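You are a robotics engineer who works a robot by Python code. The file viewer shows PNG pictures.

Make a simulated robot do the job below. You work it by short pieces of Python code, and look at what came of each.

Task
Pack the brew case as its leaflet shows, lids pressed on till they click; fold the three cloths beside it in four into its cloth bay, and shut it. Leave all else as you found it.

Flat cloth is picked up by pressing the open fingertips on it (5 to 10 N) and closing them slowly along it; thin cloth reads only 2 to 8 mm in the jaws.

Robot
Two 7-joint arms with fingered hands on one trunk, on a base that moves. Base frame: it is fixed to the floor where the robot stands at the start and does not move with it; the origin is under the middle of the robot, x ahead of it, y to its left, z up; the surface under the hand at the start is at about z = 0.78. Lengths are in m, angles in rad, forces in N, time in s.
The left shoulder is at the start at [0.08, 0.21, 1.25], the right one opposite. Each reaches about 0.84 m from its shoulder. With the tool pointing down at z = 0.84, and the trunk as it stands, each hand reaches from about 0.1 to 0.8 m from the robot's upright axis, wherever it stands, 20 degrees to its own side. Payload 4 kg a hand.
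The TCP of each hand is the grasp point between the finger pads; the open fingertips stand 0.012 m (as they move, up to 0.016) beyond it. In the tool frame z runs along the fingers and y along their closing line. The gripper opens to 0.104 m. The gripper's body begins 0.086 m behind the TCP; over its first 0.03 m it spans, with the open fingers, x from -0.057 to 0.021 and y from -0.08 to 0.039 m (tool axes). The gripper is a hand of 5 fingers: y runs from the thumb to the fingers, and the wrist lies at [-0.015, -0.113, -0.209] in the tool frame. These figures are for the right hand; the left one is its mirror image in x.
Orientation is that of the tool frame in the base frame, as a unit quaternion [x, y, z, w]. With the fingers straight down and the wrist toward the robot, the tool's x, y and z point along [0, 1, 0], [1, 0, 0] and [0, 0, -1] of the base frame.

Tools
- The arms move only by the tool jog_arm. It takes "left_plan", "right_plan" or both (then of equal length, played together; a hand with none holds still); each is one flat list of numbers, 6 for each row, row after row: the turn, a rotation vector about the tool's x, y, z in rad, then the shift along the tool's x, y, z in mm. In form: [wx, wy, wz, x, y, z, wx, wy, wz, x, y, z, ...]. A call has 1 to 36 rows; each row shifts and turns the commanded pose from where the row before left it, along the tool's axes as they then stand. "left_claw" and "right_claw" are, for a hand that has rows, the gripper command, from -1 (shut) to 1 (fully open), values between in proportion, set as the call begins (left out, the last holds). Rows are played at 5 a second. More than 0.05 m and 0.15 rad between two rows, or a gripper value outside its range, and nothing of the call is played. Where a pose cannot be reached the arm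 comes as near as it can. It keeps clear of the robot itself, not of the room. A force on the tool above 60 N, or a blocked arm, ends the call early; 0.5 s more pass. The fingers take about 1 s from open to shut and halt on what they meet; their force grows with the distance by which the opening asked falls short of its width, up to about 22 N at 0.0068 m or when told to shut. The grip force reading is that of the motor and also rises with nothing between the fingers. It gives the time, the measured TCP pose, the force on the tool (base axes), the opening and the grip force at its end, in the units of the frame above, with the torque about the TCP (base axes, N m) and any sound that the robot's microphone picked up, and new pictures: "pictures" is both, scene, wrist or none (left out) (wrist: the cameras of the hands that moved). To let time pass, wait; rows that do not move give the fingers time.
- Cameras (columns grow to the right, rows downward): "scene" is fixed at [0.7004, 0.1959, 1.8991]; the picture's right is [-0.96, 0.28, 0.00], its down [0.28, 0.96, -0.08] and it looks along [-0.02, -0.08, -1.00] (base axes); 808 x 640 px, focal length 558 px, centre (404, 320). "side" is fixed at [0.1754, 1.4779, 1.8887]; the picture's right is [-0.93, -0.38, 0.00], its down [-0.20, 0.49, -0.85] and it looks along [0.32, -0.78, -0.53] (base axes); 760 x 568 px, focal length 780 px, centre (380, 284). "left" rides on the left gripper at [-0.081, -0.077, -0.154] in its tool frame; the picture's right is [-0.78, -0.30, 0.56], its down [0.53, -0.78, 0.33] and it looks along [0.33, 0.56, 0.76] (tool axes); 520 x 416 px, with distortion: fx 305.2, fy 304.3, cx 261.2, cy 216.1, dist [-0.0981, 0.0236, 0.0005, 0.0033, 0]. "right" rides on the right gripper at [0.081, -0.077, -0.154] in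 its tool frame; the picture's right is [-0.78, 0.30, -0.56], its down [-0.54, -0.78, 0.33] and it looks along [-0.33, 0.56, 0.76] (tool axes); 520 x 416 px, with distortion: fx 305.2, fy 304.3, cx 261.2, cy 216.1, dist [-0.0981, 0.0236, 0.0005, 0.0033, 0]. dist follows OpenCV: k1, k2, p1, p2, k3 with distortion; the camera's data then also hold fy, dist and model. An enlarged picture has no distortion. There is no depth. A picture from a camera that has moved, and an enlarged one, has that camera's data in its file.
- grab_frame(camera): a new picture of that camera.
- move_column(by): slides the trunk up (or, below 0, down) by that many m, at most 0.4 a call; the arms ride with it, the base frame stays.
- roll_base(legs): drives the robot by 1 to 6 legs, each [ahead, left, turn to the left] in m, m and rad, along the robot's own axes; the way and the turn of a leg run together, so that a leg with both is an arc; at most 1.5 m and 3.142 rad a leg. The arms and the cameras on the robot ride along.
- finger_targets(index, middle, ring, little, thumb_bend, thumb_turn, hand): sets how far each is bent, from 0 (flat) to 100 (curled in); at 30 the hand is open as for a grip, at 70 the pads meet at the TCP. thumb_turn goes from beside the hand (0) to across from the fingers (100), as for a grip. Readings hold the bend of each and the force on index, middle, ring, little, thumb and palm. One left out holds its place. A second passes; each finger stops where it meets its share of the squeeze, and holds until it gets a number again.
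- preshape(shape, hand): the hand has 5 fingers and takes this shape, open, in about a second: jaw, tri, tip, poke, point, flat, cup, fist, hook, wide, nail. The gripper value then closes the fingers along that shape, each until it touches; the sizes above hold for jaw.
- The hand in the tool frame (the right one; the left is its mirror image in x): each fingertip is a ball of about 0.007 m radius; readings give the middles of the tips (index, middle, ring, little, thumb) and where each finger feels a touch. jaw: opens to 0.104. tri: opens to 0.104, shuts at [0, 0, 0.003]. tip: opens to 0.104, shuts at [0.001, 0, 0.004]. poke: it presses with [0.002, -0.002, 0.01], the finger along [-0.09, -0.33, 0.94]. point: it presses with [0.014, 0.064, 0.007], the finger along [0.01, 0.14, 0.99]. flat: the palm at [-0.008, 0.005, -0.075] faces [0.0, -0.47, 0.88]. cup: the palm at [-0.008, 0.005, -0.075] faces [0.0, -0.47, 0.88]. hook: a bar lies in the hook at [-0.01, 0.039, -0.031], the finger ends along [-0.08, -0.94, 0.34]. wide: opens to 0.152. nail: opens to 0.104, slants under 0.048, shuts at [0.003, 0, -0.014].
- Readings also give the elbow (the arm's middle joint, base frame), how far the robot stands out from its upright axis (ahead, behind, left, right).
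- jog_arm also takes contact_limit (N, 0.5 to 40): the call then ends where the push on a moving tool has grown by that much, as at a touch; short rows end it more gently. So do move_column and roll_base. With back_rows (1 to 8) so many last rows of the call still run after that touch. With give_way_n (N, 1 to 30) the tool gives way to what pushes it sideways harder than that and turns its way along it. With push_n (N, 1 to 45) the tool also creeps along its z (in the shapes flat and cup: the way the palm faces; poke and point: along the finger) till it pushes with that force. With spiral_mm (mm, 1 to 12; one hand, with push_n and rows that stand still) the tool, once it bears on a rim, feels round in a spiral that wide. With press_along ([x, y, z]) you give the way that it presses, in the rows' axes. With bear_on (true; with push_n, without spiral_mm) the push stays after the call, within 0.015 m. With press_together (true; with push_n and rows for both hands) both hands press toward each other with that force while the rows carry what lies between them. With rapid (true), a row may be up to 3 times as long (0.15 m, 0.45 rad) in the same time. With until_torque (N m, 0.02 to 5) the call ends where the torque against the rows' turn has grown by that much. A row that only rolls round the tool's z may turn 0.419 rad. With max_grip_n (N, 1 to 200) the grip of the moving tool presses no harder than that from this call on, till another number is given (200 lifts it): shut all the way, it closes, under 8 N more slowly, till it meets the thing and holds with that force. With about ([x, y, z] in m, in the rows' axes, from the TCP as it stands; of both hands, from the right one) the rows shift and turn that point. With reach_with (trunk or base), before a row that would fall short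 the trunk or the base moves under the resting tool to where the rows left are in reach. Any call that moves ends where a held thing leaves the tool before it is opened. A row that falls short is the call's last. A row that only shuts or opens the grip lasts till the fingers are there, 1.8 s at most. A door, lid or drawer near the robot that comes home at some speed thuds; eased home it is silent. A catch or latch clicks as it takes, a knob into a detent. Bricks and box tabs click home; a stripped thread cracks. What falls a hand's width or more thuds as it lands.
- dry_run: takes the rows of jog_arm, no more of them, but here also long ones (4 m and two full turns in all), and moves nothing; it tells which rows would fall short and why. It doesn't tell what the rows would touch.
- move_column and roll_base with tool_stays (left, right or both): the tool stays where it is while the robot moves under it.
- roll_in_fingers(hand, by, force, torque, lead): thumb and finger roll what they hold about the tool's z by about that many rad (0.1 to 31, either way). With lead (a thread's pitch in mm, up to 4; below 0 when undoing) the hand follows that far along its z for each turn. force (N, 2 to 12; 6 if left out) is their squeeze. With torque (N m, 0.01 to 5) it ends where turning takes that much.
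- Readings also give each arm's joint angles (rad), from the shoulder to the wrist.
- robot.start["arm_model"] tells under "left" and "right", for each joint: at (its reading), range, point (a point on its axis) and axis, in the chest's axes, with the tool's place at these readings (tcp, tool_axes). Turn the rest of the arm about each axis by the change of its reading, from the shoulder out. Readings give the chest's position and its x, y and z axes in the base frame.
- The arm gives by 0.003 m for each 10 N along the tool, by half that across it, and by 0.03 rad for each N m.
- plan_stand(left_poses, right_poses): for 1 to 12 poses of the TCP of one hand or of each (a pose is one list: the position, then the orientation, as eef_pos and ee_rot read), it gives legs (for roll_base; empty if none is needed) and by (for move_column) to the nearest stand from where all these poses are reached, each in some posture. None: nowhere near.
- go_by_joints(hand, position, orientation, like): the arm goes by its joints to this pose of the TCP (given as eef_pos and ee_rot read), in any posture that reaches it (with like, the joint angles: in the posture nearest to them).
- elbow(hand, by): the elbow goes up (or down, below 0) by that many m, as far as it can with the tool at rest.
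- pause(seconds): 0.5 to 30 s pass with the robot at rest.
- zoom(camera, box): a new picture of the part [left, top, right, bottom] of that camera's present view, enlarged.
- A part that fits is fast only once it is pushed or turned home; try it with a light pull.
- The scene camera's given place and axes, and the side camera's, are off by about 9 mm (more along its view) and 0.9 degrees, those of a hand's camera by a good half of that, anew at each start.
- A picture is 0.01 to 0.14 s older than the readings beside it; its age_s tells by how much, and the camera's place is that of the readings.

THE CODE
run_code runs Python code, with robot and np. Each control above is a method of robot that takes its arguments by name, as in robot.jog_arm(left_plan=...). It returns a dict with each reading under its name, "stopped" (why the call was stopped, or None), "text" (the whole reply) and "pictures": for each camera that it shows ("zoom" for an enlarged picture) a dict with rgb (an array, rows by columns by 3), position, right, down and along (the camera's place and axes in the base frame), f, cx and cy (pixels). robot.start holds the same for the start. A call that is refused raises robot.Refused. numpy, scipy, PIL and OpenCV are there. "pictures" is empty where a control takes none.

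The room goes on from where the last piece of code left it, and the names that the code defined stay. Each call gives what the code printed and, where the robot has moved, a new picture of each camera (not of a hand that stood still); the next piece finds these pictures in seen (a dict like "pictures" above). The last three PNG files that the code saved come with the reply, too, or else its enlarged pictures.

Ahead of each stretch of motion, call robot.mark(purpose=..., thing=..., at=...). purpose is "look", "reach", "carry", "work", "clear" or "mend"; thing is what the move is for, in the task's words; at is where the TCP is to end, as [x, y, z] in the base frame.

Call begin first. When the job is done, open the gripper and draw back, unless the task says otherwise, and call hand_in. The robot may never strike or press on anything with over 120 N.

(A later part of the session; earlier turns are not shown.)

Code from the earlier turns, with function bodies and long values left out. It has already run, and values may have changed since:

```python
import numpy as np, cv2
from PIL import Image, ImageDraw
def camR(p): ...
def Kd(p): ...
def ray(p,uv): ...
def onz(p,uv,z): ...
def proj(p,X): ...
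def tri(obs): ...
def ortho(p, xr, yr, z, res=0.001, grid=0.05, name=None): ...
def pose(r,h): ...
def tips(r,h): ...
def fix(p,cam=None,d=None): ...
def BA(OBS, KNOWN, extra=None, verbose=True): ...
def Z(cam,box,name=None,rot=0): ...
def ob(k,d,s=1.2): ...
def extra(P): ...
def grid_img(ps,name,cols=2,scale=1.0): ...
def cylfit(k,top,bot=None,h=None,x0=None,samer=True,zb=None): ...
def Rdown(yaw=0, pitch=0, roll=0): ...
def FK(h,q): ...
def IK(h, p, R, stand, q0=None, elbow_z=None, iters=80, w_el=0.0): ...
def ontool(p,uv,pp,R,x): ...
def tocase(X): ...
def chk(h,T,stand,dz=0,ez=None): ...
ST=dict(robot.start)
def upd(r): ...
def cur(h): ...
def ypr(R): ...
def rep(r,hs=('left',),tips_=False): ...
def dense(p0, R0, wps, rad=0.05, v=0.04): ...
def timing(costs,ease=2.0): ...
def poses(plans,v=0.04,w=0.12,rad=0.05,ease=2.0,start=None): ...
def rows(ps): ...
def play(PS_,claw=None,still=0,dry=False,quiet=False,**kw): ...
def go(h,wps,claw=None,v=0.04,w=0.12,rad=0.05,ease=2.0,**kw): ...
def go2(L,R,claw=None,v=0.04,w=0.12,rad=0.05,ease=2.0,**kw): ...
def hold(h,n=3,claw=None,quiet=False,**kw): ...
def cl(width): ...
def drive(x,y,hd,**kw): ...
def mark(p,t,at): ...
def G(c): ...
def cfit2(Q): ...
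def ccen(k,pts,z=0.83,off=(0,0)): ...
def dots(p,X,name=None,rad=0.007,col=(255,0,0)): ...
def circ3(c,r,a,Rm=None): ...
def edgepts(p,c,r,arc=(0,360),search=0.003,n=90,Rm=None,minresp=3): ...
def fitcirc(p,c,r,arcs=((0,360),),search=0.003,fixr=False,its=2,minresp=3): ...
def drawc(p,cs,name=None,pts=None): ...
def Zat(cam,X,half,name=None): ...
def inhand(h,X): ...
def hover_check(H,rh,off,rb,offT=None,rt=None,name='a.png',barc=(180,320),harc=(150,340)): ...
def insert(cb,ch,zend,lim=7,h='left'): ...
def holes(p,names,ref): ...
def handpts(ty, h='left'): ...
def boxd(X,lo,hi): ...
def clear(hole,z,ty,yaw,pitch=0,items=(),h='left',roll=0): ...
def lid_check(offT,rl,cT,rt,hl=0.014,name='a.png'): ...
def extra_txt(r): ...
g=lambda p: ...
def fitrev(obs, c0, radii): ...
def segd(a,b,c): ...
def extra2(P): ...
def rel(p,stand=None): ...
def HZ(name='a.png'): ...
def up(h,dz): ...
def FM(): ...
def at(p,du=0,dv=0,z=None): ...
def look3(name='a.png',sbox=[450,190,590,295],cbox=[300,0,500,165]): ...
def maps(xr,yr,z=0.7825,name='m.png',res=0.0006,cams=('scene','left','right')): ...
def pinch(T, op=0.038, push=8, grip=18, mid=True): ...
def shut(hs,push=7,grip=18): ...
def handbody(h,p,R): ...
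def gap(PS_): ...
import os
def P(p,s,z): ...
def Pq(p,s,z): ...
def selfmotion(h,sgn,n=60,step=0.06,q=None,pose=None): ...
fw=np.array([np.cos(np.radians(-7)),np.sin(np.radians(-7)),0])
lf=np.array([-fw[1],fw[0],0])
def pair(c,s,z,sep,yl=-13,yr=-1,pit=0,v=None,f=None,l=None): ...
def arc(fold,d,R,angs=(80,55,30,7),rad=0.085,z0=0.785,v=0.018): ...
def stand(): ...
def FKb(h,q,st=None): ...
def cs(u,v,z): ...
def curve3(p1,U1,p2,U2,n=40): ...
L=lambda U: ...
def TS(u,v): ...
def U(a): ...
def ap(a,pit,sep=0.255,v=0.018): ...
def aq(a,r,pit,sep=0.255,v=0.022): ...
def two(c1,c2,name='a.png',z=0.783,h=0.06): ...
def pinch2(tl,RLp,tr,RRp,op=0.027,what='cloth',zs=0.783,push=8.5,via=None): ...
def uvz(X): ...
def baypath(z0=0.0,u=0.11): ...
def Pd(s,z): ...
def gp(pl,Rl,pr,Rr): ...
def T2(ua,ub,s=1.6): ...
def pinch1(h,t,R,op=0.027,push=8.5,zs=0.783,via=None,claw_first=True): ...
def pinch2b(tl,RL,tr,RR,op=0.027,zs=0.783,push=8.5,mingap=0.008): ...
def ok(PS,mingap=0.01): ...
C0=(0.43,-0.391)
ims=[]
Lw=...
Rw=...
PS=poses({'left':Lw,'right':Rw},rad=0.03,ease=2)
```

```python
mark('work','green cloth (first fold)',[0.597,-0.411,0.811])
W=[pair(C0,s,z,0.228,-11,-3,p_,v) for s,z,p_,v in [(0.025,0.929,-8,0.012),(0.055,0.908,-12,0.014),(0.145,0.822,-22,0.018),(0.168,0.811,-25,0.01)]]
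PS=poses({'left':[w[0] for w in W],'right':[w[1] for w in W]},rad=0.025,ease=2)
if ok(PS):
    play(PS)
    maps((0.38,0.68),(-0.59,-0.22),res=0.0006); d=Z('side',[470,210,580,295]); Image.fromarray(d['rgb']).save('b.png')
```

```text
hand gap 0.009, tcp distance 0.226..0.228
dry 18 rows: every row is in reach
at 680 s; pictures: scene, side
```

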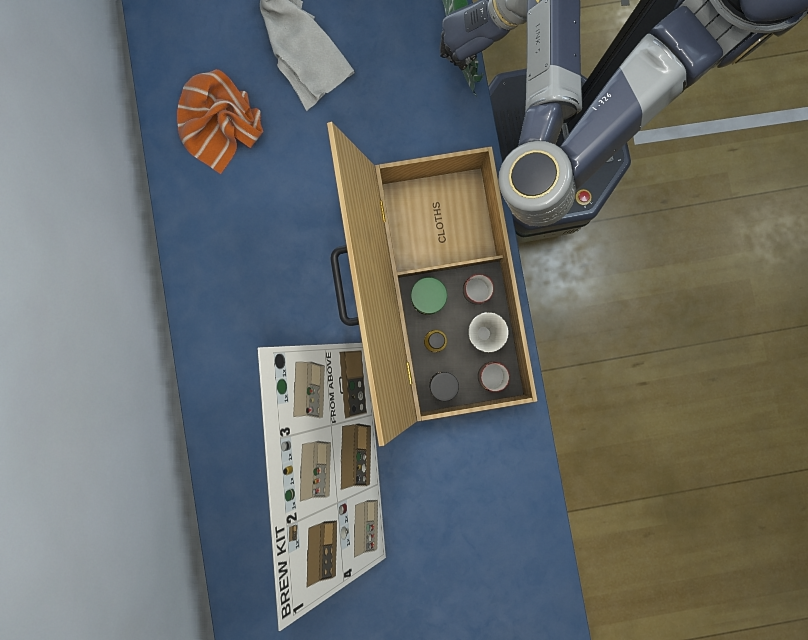

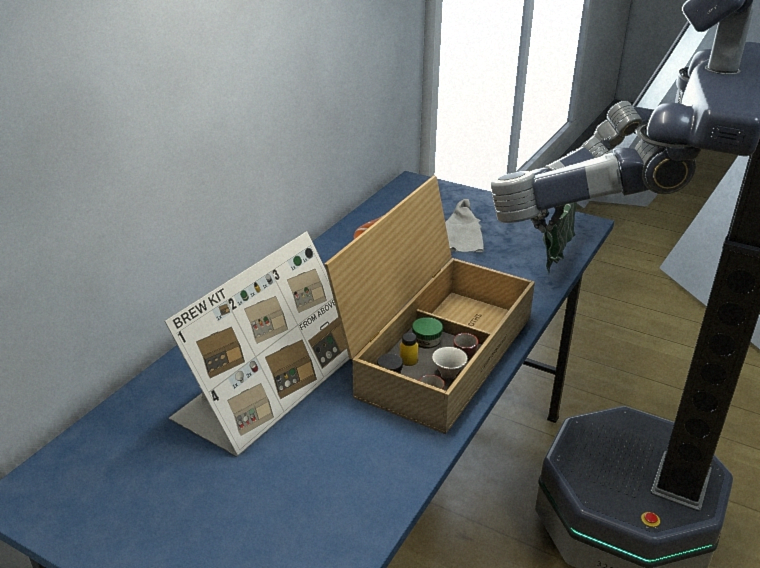

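```python
def pair(c,s,z,sep,yl=-13,yr=-1,pit=0,v=None,f=None,l=None,ro=0):
    f=fw if f is None else f; l=lf if l is None else l
    m=np.array([c[0],c[1],0.])+f*s; m[2]=z
    return (m+l*sep/2,Rdown(yl,pit,-ro),v),(m-l*sep/2,Rdown(yr,pit,ro),v)
W=[pair(C0,s,z,0.228,-11,-3,p_,v,ro=3) for s,z,p_,v in [(0.025,0.929,-8,0.012),(0.055,0.908,-12,0.014),(0.145,0.823,-20,0.018),(0.168,0.812,-22,0.01)]]
PS=poses({'left':[w[0] for w in W],'right':[w[1] for w in W]},rad=0.025,ease=2)
if ok(PS):
    play(PS)
    maps((0.38,0.68),(-0.59,-0.22),res=0.0006); d=Z('side',[470,210,580,295]); Image.fromarray(d['rgb']).save('b.png')
```

```text
hand gap 0.015, tcp distance 0.226..0.228
dry 18 rows: every row is in reach
t=685.1 left [ 0.6105 -0.2991  0.8126] ypr [-11.3 -22.   -3. ] F [-0.7  0.5 -0.6] w 0.0 g 18.5 ff [0.0, 0.1, 0.1, 0.0, 0.0, 0.1] el [0.466, -0.006, 1.138]
t=685.1 right [ 0.5841 -0.5238  0.8118] ypr [ -2.8 -21.4   3.1] F [ 0.3  0.9 -1.2] w 0.004 g 18.4 ff [0.0, 0.0, 0.1, 0.0, 0.0, 0.0] el [0.295, -0.704, 1.073]
   off target right [ 1.2  0.8 -0.2]
at 686 s; pictures: scene, right, left, side, m.png, b.png
```

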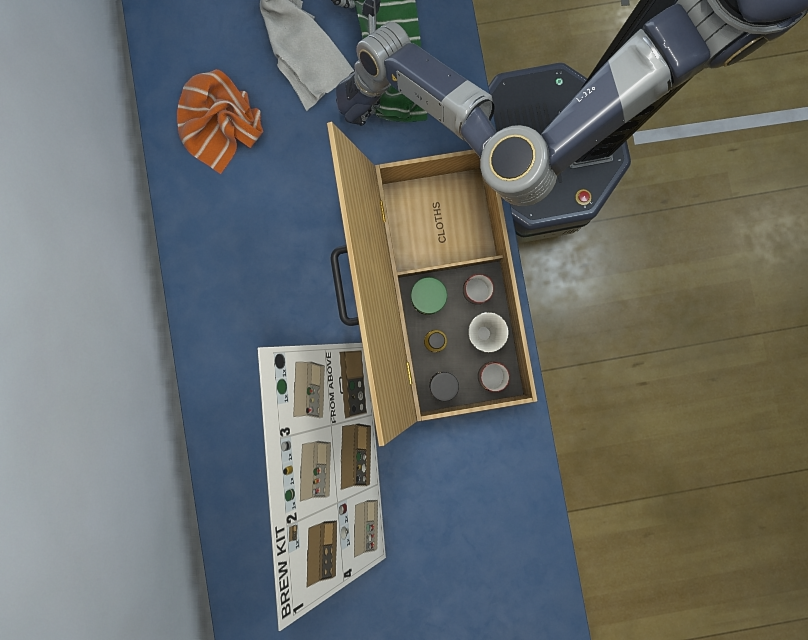

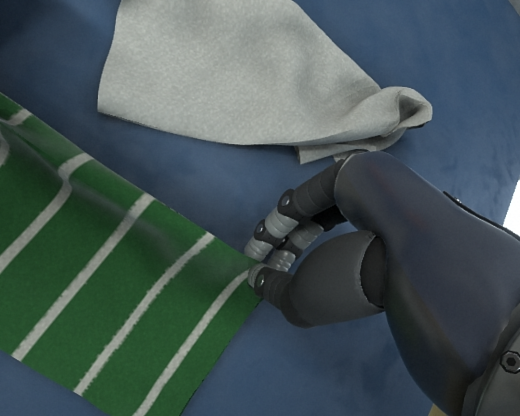

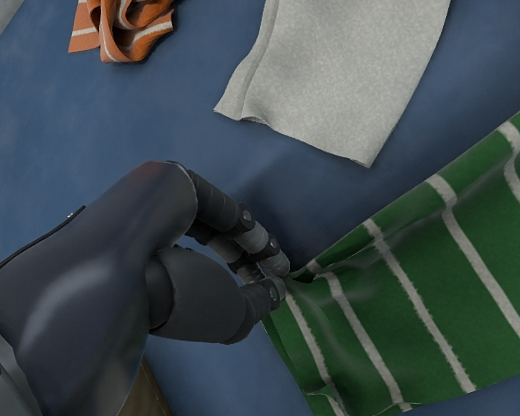

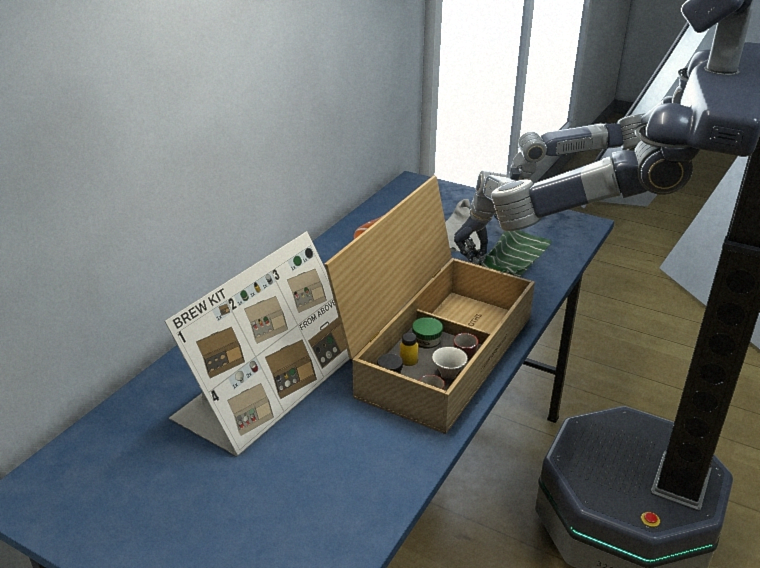

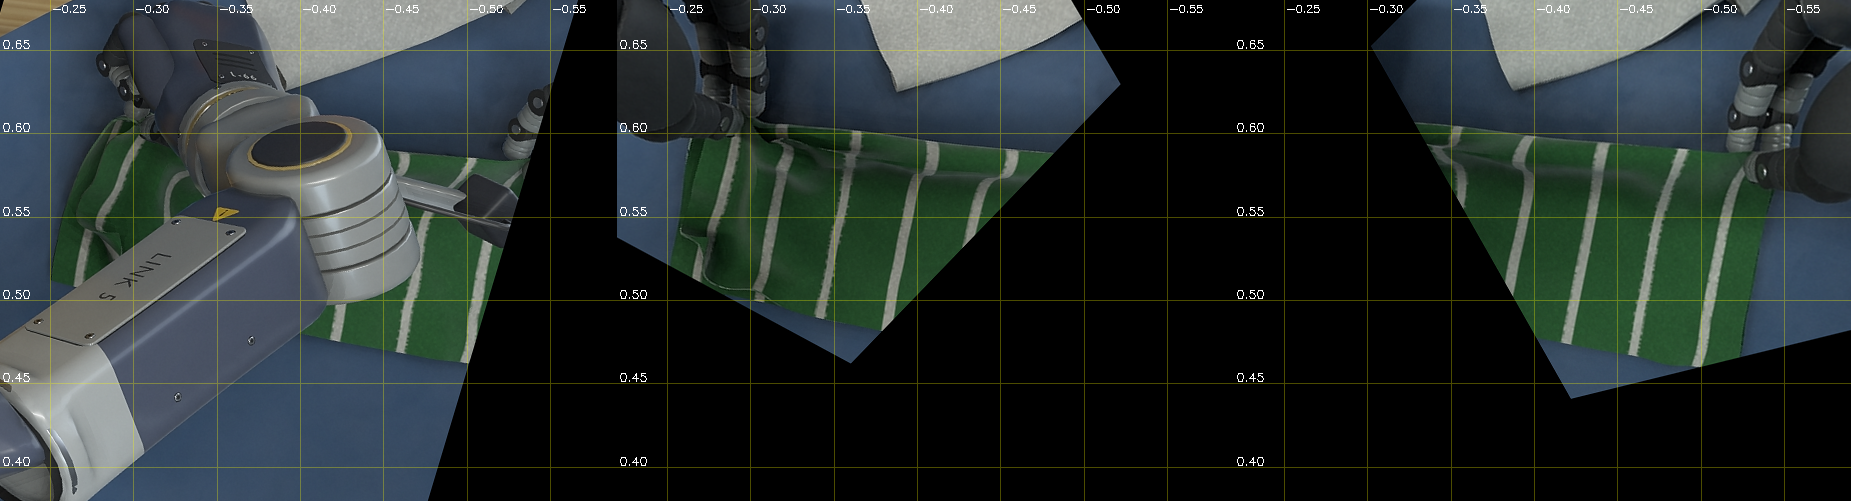

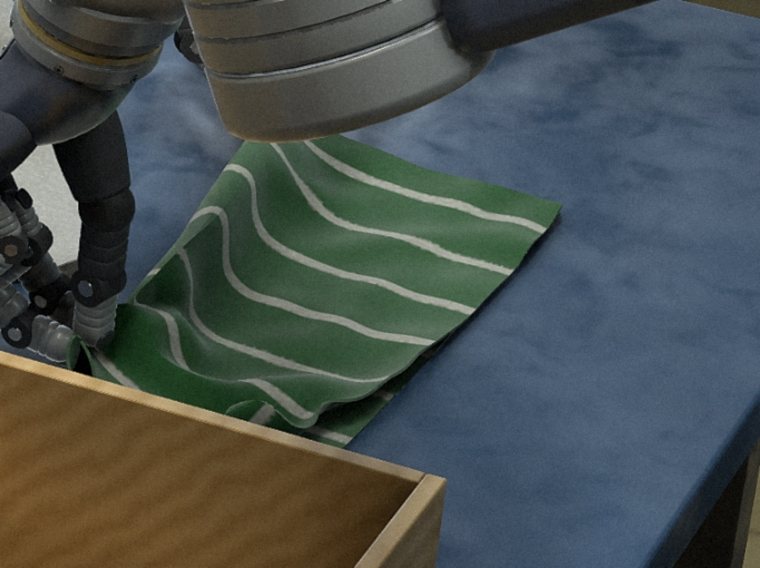

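```python
mark('clear','green cloth',[0.6,-0.411,0.845])
W=[pair(C0,s,z,0.232,-11,-3,p_,v,ro=3) for s,z,p_,v in [(0.172,0.816,-21,0.002),(0.178,0.845,-12,0.01)]]
PS=poses({'left':[w[0] for w in W],'right':[w[1] for w in W]},rad=0.003,ease=1)
play(PS,claw={'left':cl(0.045),'right':cl(0.045)},max_grip_n=200)
maps((0.38,0.68),(-0.59,-0.22),res=0.0006); HZ()
```

```text
t=687.7 left [ 0.6207 -0.2976  0.8457] ypr [-10.8 -11.8  -2.9] F [-0.3  1.7 -2.3] w 0.0462 g 0.1 ff [0.0, 0.0, 0.0, 0.0, 0.1, 0.0] el [0.462, 0.017, 1.149]
t=687.7 right [ 0.592  -0.5275  0.8453] ypr [ -3.4 -12.4   2.9] F [ 0.3  2.1 -2.2] w 0.0451 g 0.1 ff [0.0, 0.1, 0.1, 0.1, 0.0, 0.0] el [0.274, -0.718, 1.075]
at 688 s; pictures: scene, right, left, side, m.png, a.png
```

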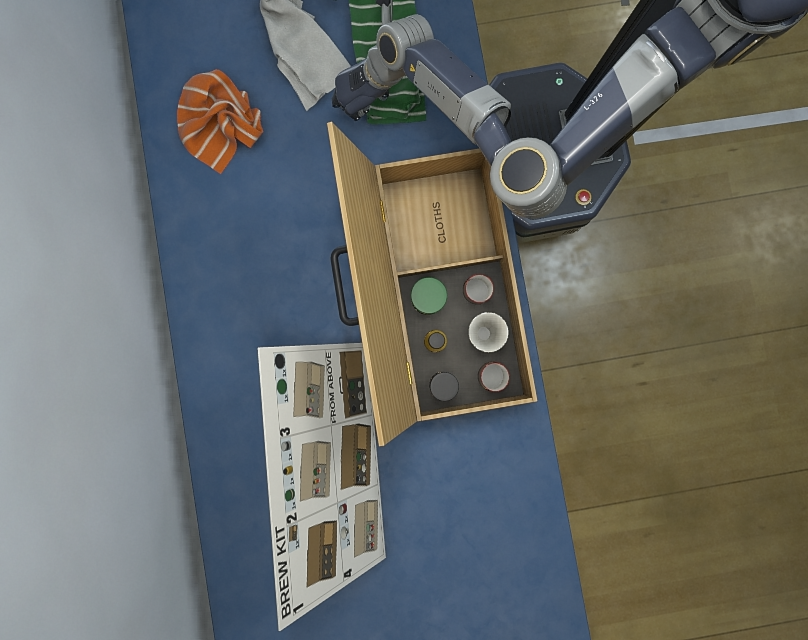

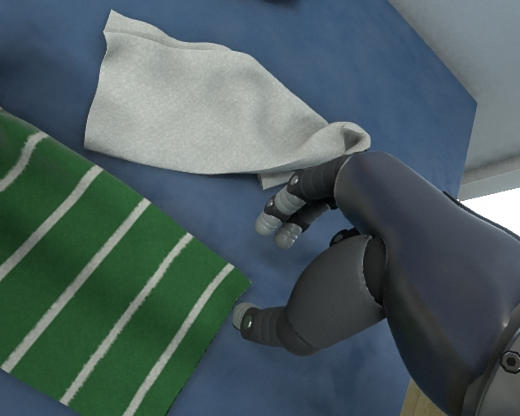

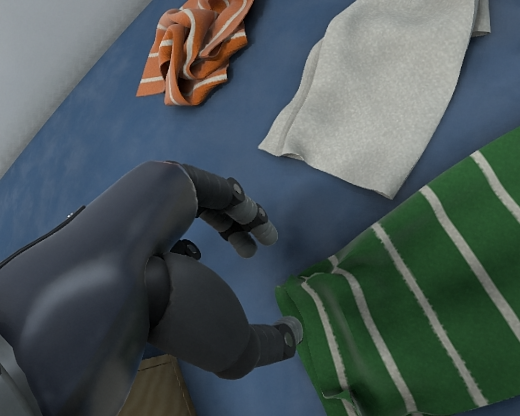

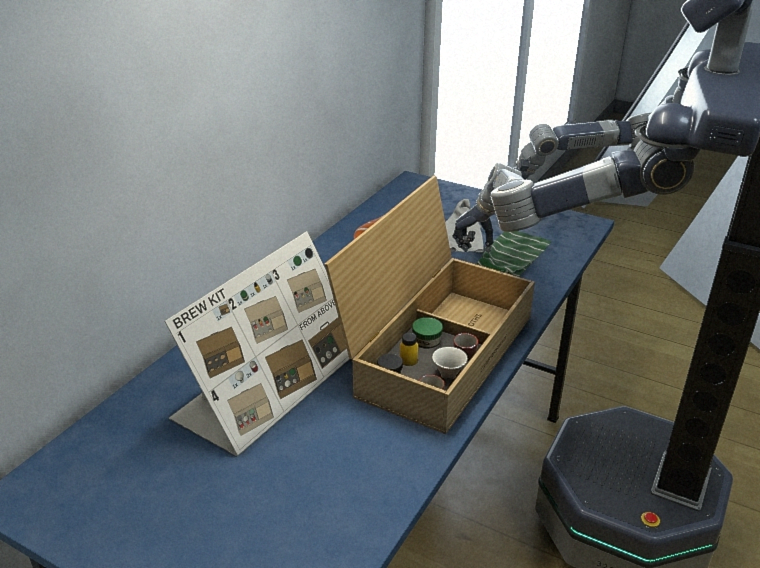

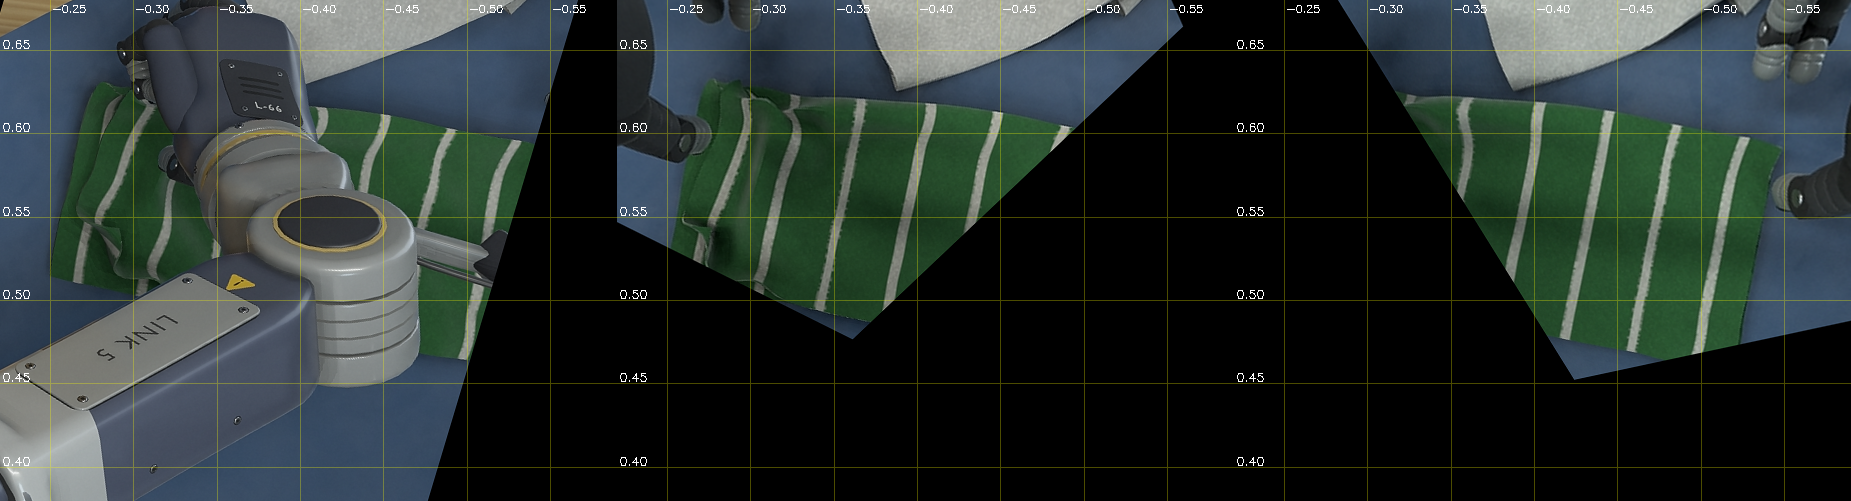

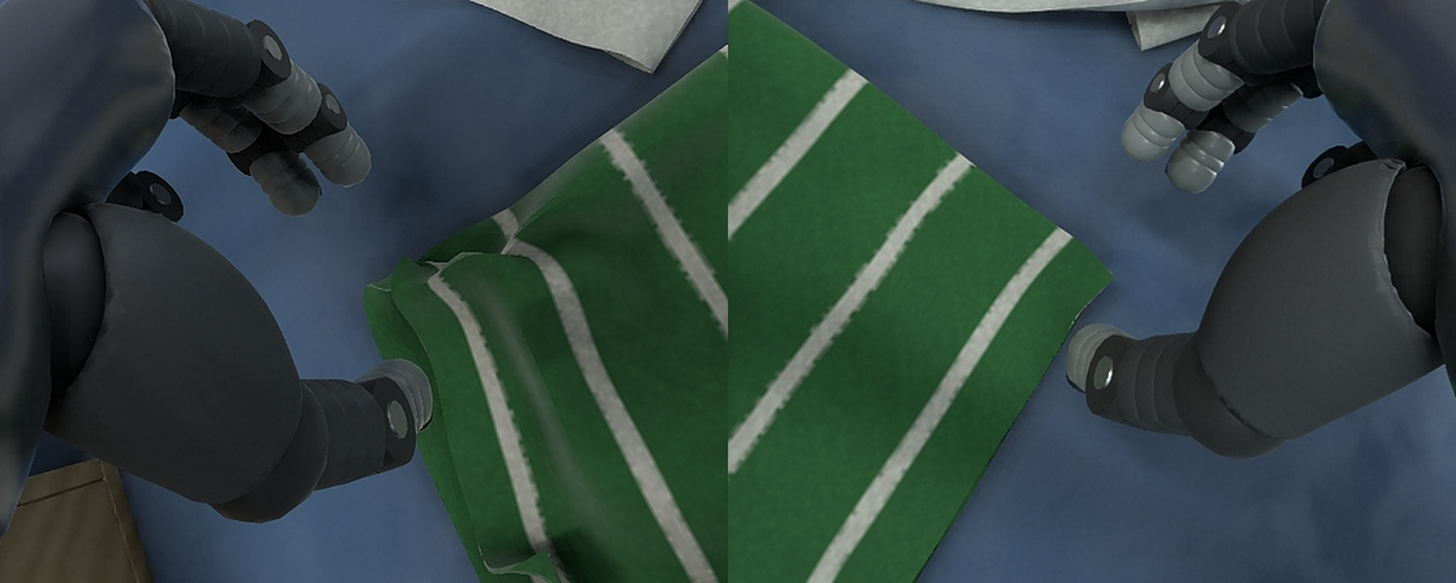

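```python
c=Zat('scene',[0.53,-0.28,0.79],0.04); d=Zat('side',[0.53,-0.28,0.80],0.05); e=Z('left',[300,356,400,416]); grid_img([c,g(d),e],'a.png',cols=2,scale=1.1)
```

```text
at 688 s; pictures: a.png
```

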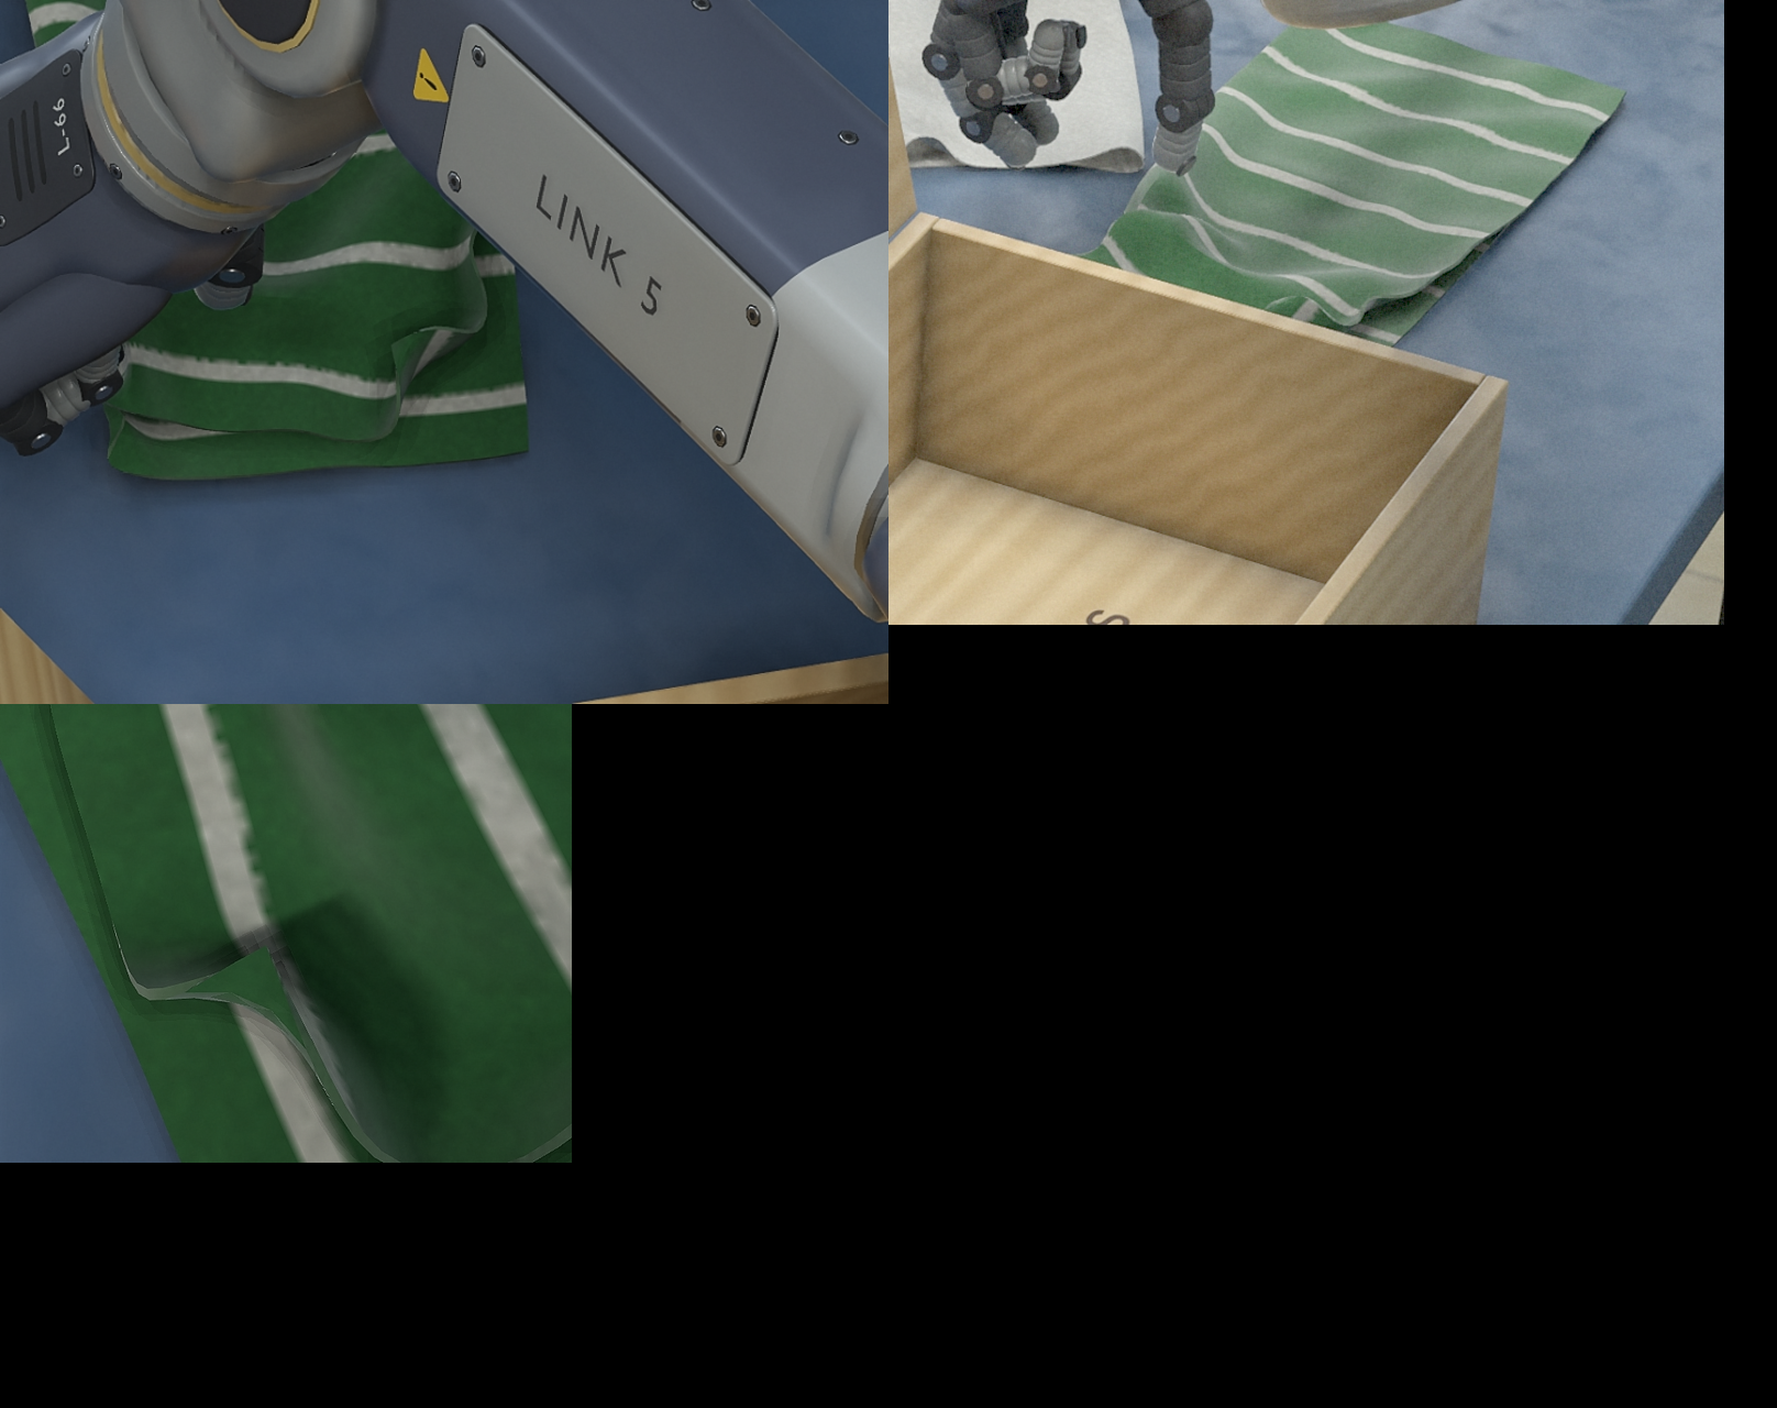

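```python
print('tip',tri([(fix(c),(393/1.1,348/1.1)),(fix(e),(265/1.1,(948-704)/1.1))]))
print('side',tri([(fix(c),(385/1.1,437/1.1)),(fix(e),(145/1.1,(997-704)/1.1))]))
print('hem',tri([(fix(c),(484/1.1,325/1.1)),(fix(d),((1352-889)/1.1,324/1.1))]))
print('tip2',tri([(fix(c),(393/1.1,348/1.1)),(fix(d),((1305-889)/1.1,298/1.1))]))
print(ST['left_fingertips'],ST['left_bend'])
```

```text
tip (array([ 0.5452, -0.2826,  0.7992]), [0.6178843928435621, 1.7958889456103313])
side (array([ 0.5502, -0.2626,  0.7892]), [11.022991127270899, 29.78575526427259])
hem (array([ 0.5169, -0.283 ,  0.7977]), [5.5798877294131755, 4.154919629748183])
tip2 (array([ 0.54  , -0.2844,  0.8015]), [20.15232930612671, 14.97479155990805])
[[-0.0097, 0.0288, 0.0034], [0.0093, 0.0298, 0.0044], [0.0254, -0.0068, -0.055], [0.036, -0.0084, -0.062], [-0.0004, -0.0311, 0.0036]] [53.0, 53.0, 95.0, 96.0, 51.0, 100.0]
at 688 s; pictures: none, as the robot has not moved
```

```python
mark('work','green cloth (smooth out a turned corner)',[0.545,-0.277,0.80])
Rl=Rdown(-53,-12); tipT=np.array([-0.0097,0.0288,0.0034])
t0=np.array([0.560,-0.303,0.806])
pinR=np.array([0.575,-0.405])
Lw=[(t0+[0,0,0.03]-Rl.apply(tipT),Rl,0.02),(t0-Rl.apply(tipT),Rl,0.01)]
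Rw=[([*pinR,0.835],Rdown(35),0.025),([*pinR,0.801],Rdown(35),0.012)]
PS=poses({'left':Lw,'right':Rw},rad=0.015,ease=1.5)
good=ok(PS); print(good, [round(float(gp(a_[0],a_[1],b_[0],b_[1])),3) for a_,b_ in zip(PS['left'],PS['right'])])
```

```text
hand gap 0.029, tcp distance 0.133..0.232
dry 11 rows: every row is in reach
True [0.035, 0.033, 0.03, 0.029, 0.03, 0.033, 0.037, 0.044, 0.047, 0.047, 0.047, 0.047]
at 688 s; pictures: scene, side
```

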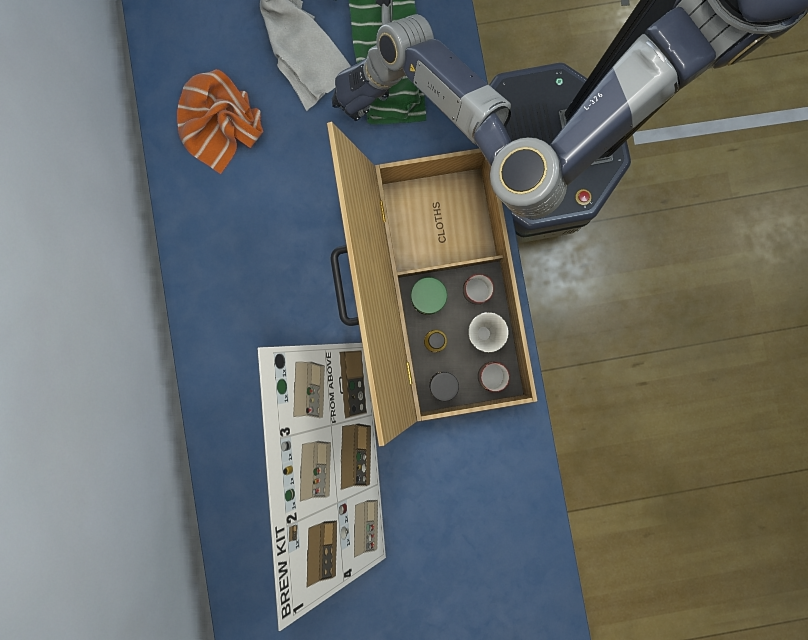

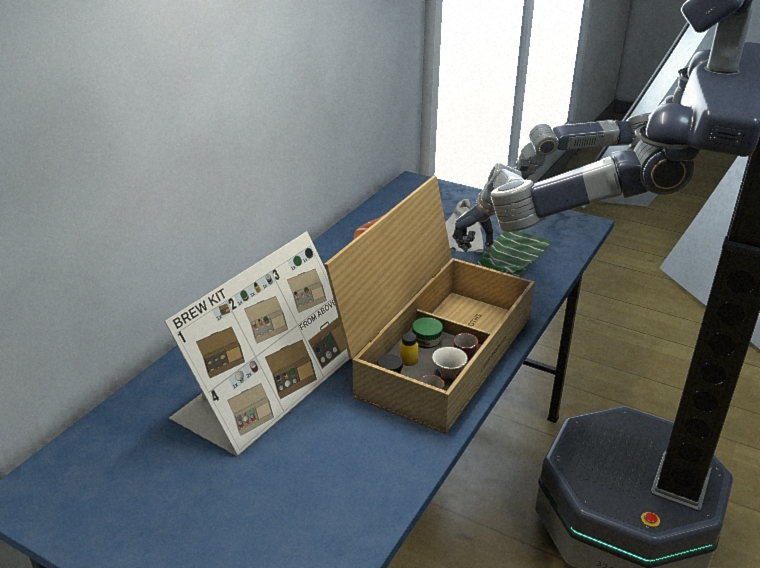

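```python
r=robot.finger_targets(middle=92,hand='left'); upd(r)
play(PS,claw={'right':cl(0.03)},quiet=True)
hold('right',4,push_n=8,bear_on=True)
print(cur('left')[0]+cur('left')[1].apply(ST['left_fingertips'][0]))
a=Z('left',[210,190,360,330]); b=Z('right',[130,90,290,220]); grid_img([a,b],'a.png',cols=2,scale=1.6)
```

```text
* left_mean force [1.21, 1.82, 0.22]
  * right_mean force [-0.49, -0.03, 1.17]
t=692.7 right [ 0.575  -0.4047  0.7937] ypr [35.1  0.1 -0.1] F [-1.2  0.1  1.5] w 0.0299 g 0.0 ff [0.0, 0.0, 0.0, 0.0, 0.0, 0.1] el [0.281, -0.694, 1.053]
[ 0.5602 -0.3025  0.8062]
at 693 s; pictures: scene, right, left, side, a.png
```

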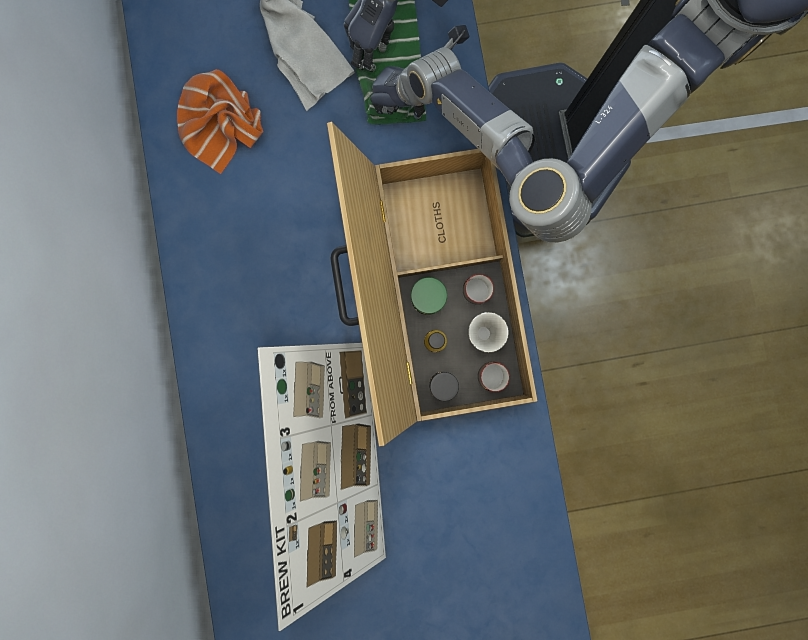

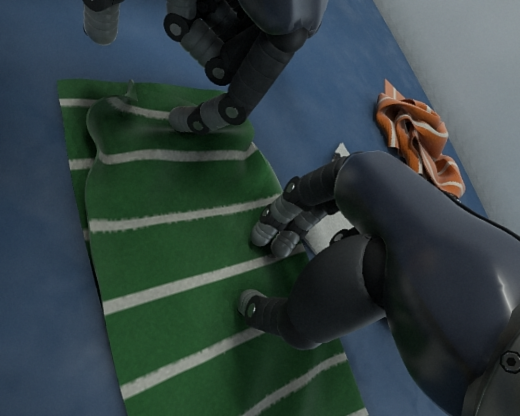

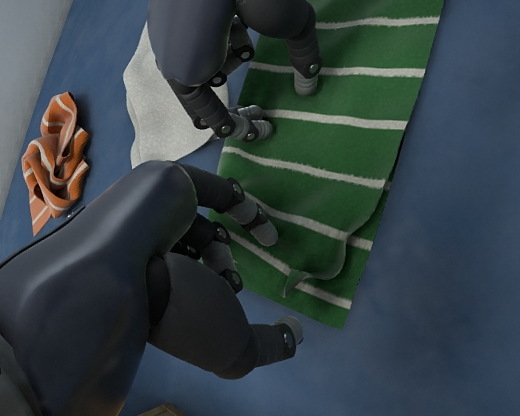

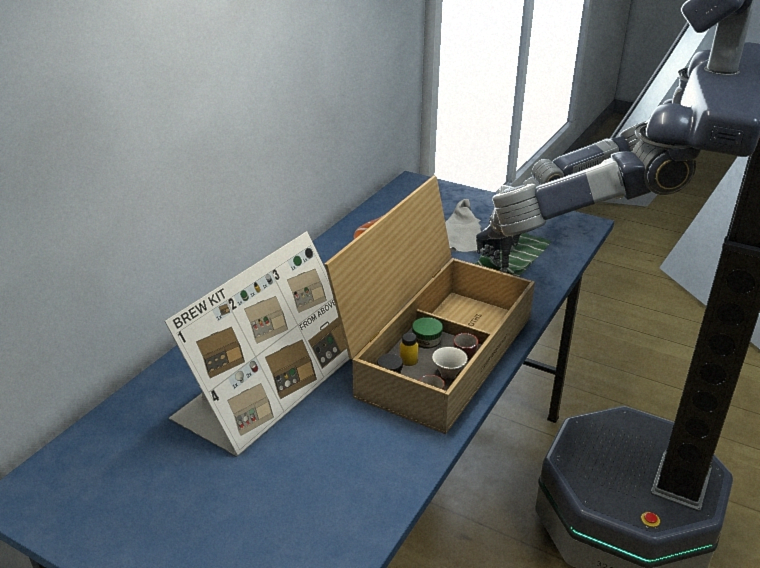

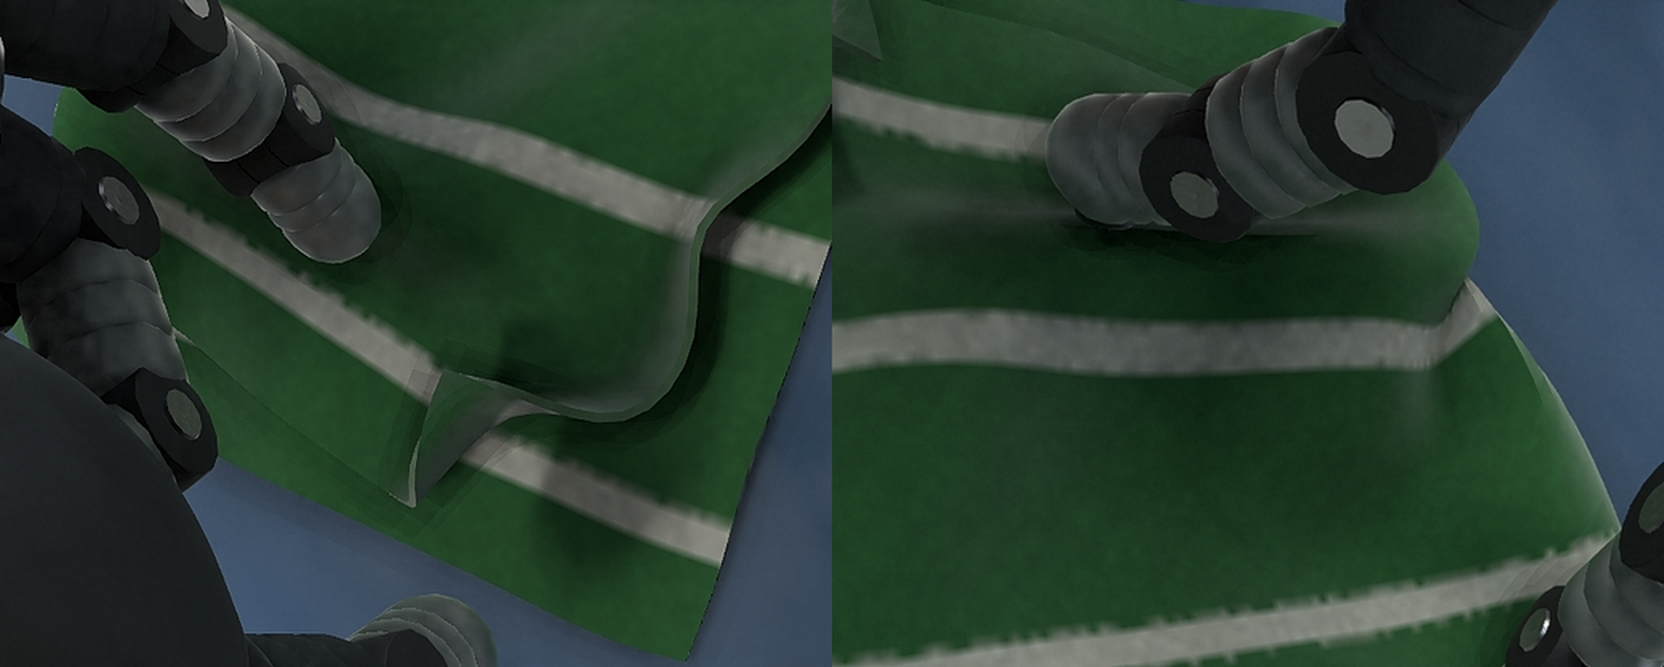

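```python
tipT=np.array(ST['left_fingertips'][0]); o=Rl.apply(tipT)
r=go('left',[(np.array([0.557,-0.299,0.7925])-o,Rl,0.005),(np.array([0.532,-0.272,0.7925])-o,Rl,0.005),(np.array([0.522,-0.263,0.7915])-o,Rl,0.004)],rad=0.004,ease=1); rep(r,['right'])
a=Z('left',[210,170,380,330]); b=Z('right',[30,40,230,200]); grid_img([a,b],'a.png',cols=2,scale=1.6)
```

```text
t=696.7 left [ 0.5137 -0.2346  0.7992] ypr [-52.9 -11.9   0.1] F [-1.   1.3  2. ] w 0.0455 g 0.0 ff [0.1, 0.0, 0.0, 0.0, 0.0, 0.0] el [0.418, 0.094, 1.153]
   off target left [ 0.5  0.6 -1.6]
t=696.7 right [ 0.576  -0.4036  0.7925] ypr [35.1  0.5 -0.1] F [0.6 1.2 8. ] w 0.0238 g 0.4 ff [0.1, 0.0, 0.0, 0.0, 0.0, 0.0] el [0.28, -0.693, 1.051]
at 697 s; pictures: scene, right, left, side, a.png
```

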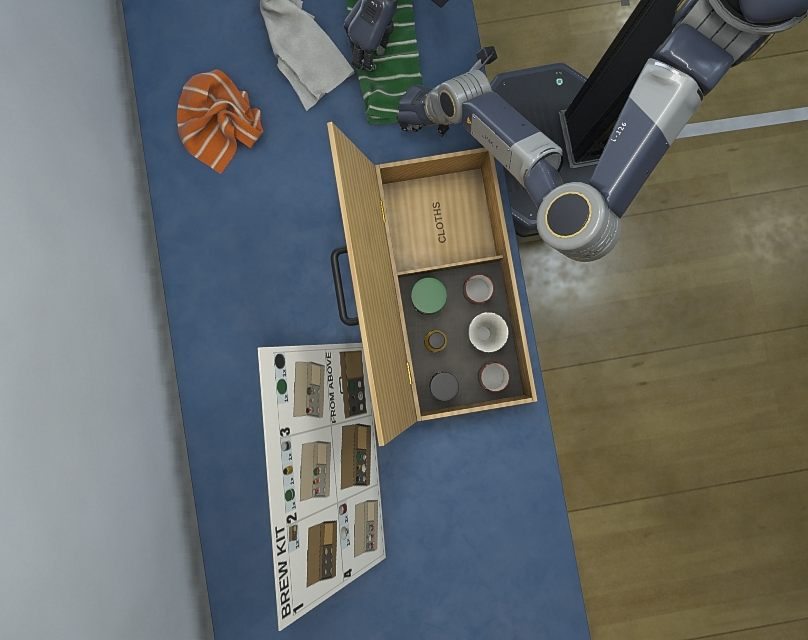

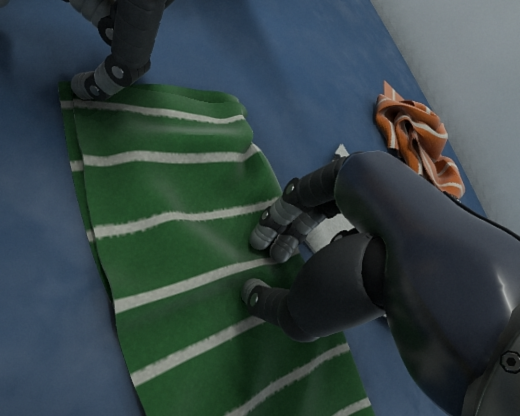

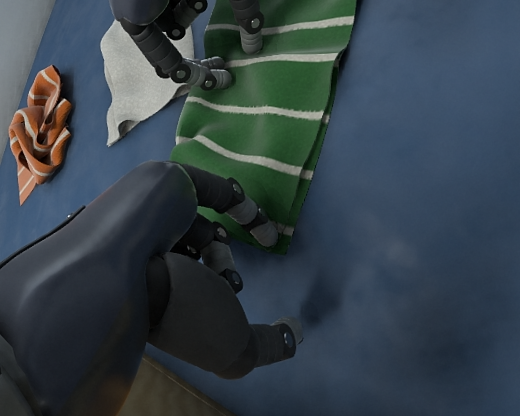

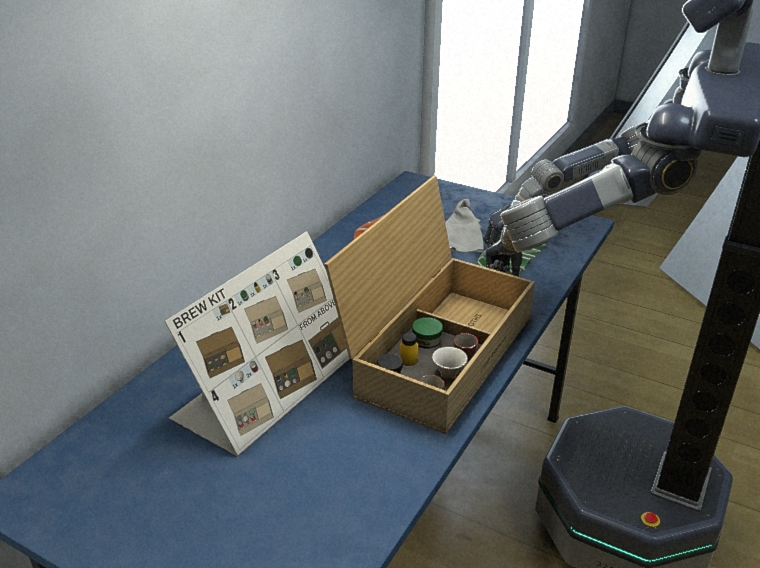

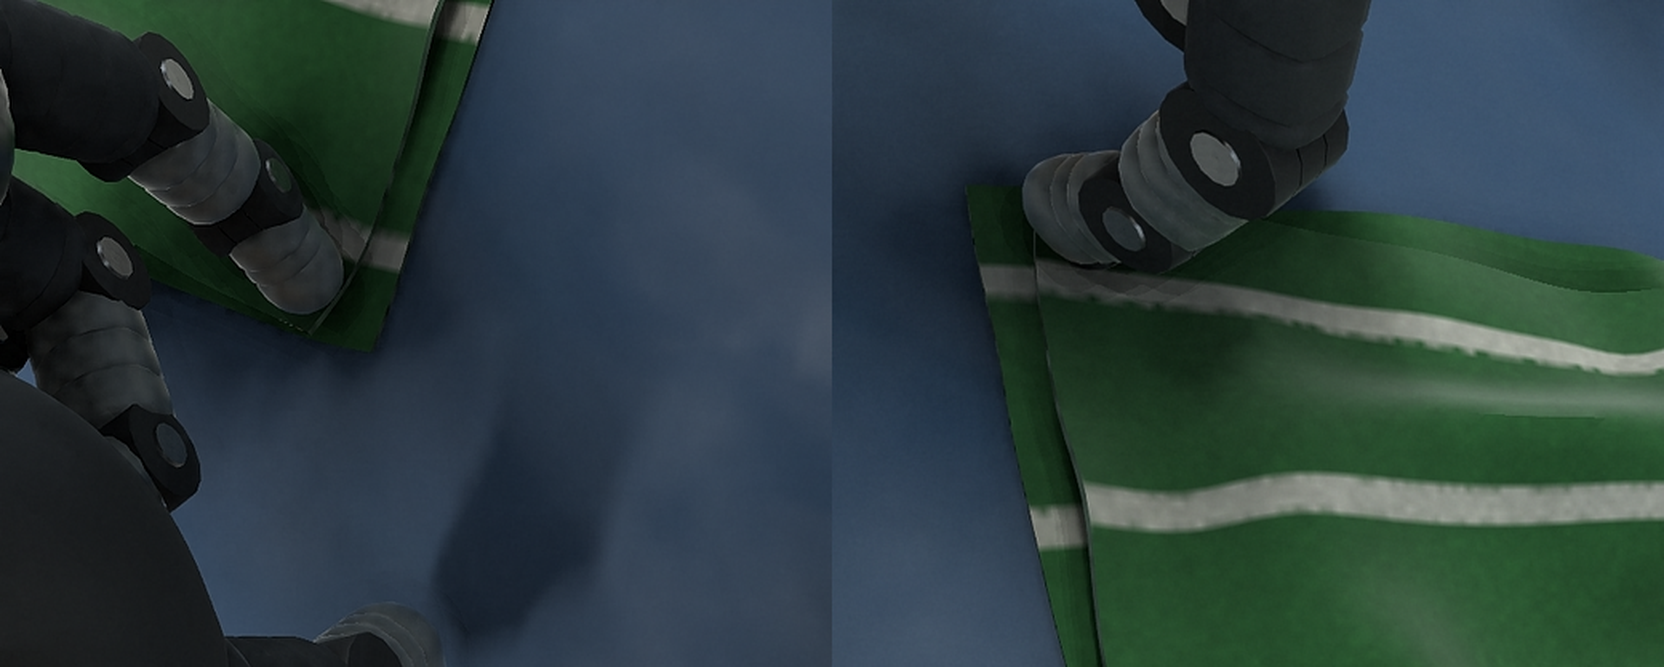

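```python
mark('clear','green cloth',[0.52,-0.245,0.835])
PS=poses({'left':[(cur('left')[0]+[0.002,-0.004,0.035],Rl,0.012)],'right':[(cur('right')[0]+[0,0,0.042],Rdown(35),0.012)]},ease=1)
play(PS)
maps((0.42,0.68),(-0.59,-0.22),res=0.0006)
```

```text
t=698.7 left [ 0.5151 -0.2389  0.8346] ypr [-52.9 -11.9   0.1] F [-1.2  3.2 -1.4] w 0.0455 g 0.1 ff [0.0, 0.1, 0.1, 0.0, 0.1, 0.0] el [0.424, 0.097, 1.176]
t=698.7 right [ 0.575  -0.4044  0.8287] ypr [35.2 -0.3  0.4] F [-0.1  0.4 -2.7] w 0.0299 g 0.0 ff [0.0, 0.0, 0.0, 0.0, 0.0, 0.0] el [0.286, -0.702, 1.065]
   off target right [-1.  -0.8 -5.8]
at 699 s; pictures: scene, right, left, side, m.png
```

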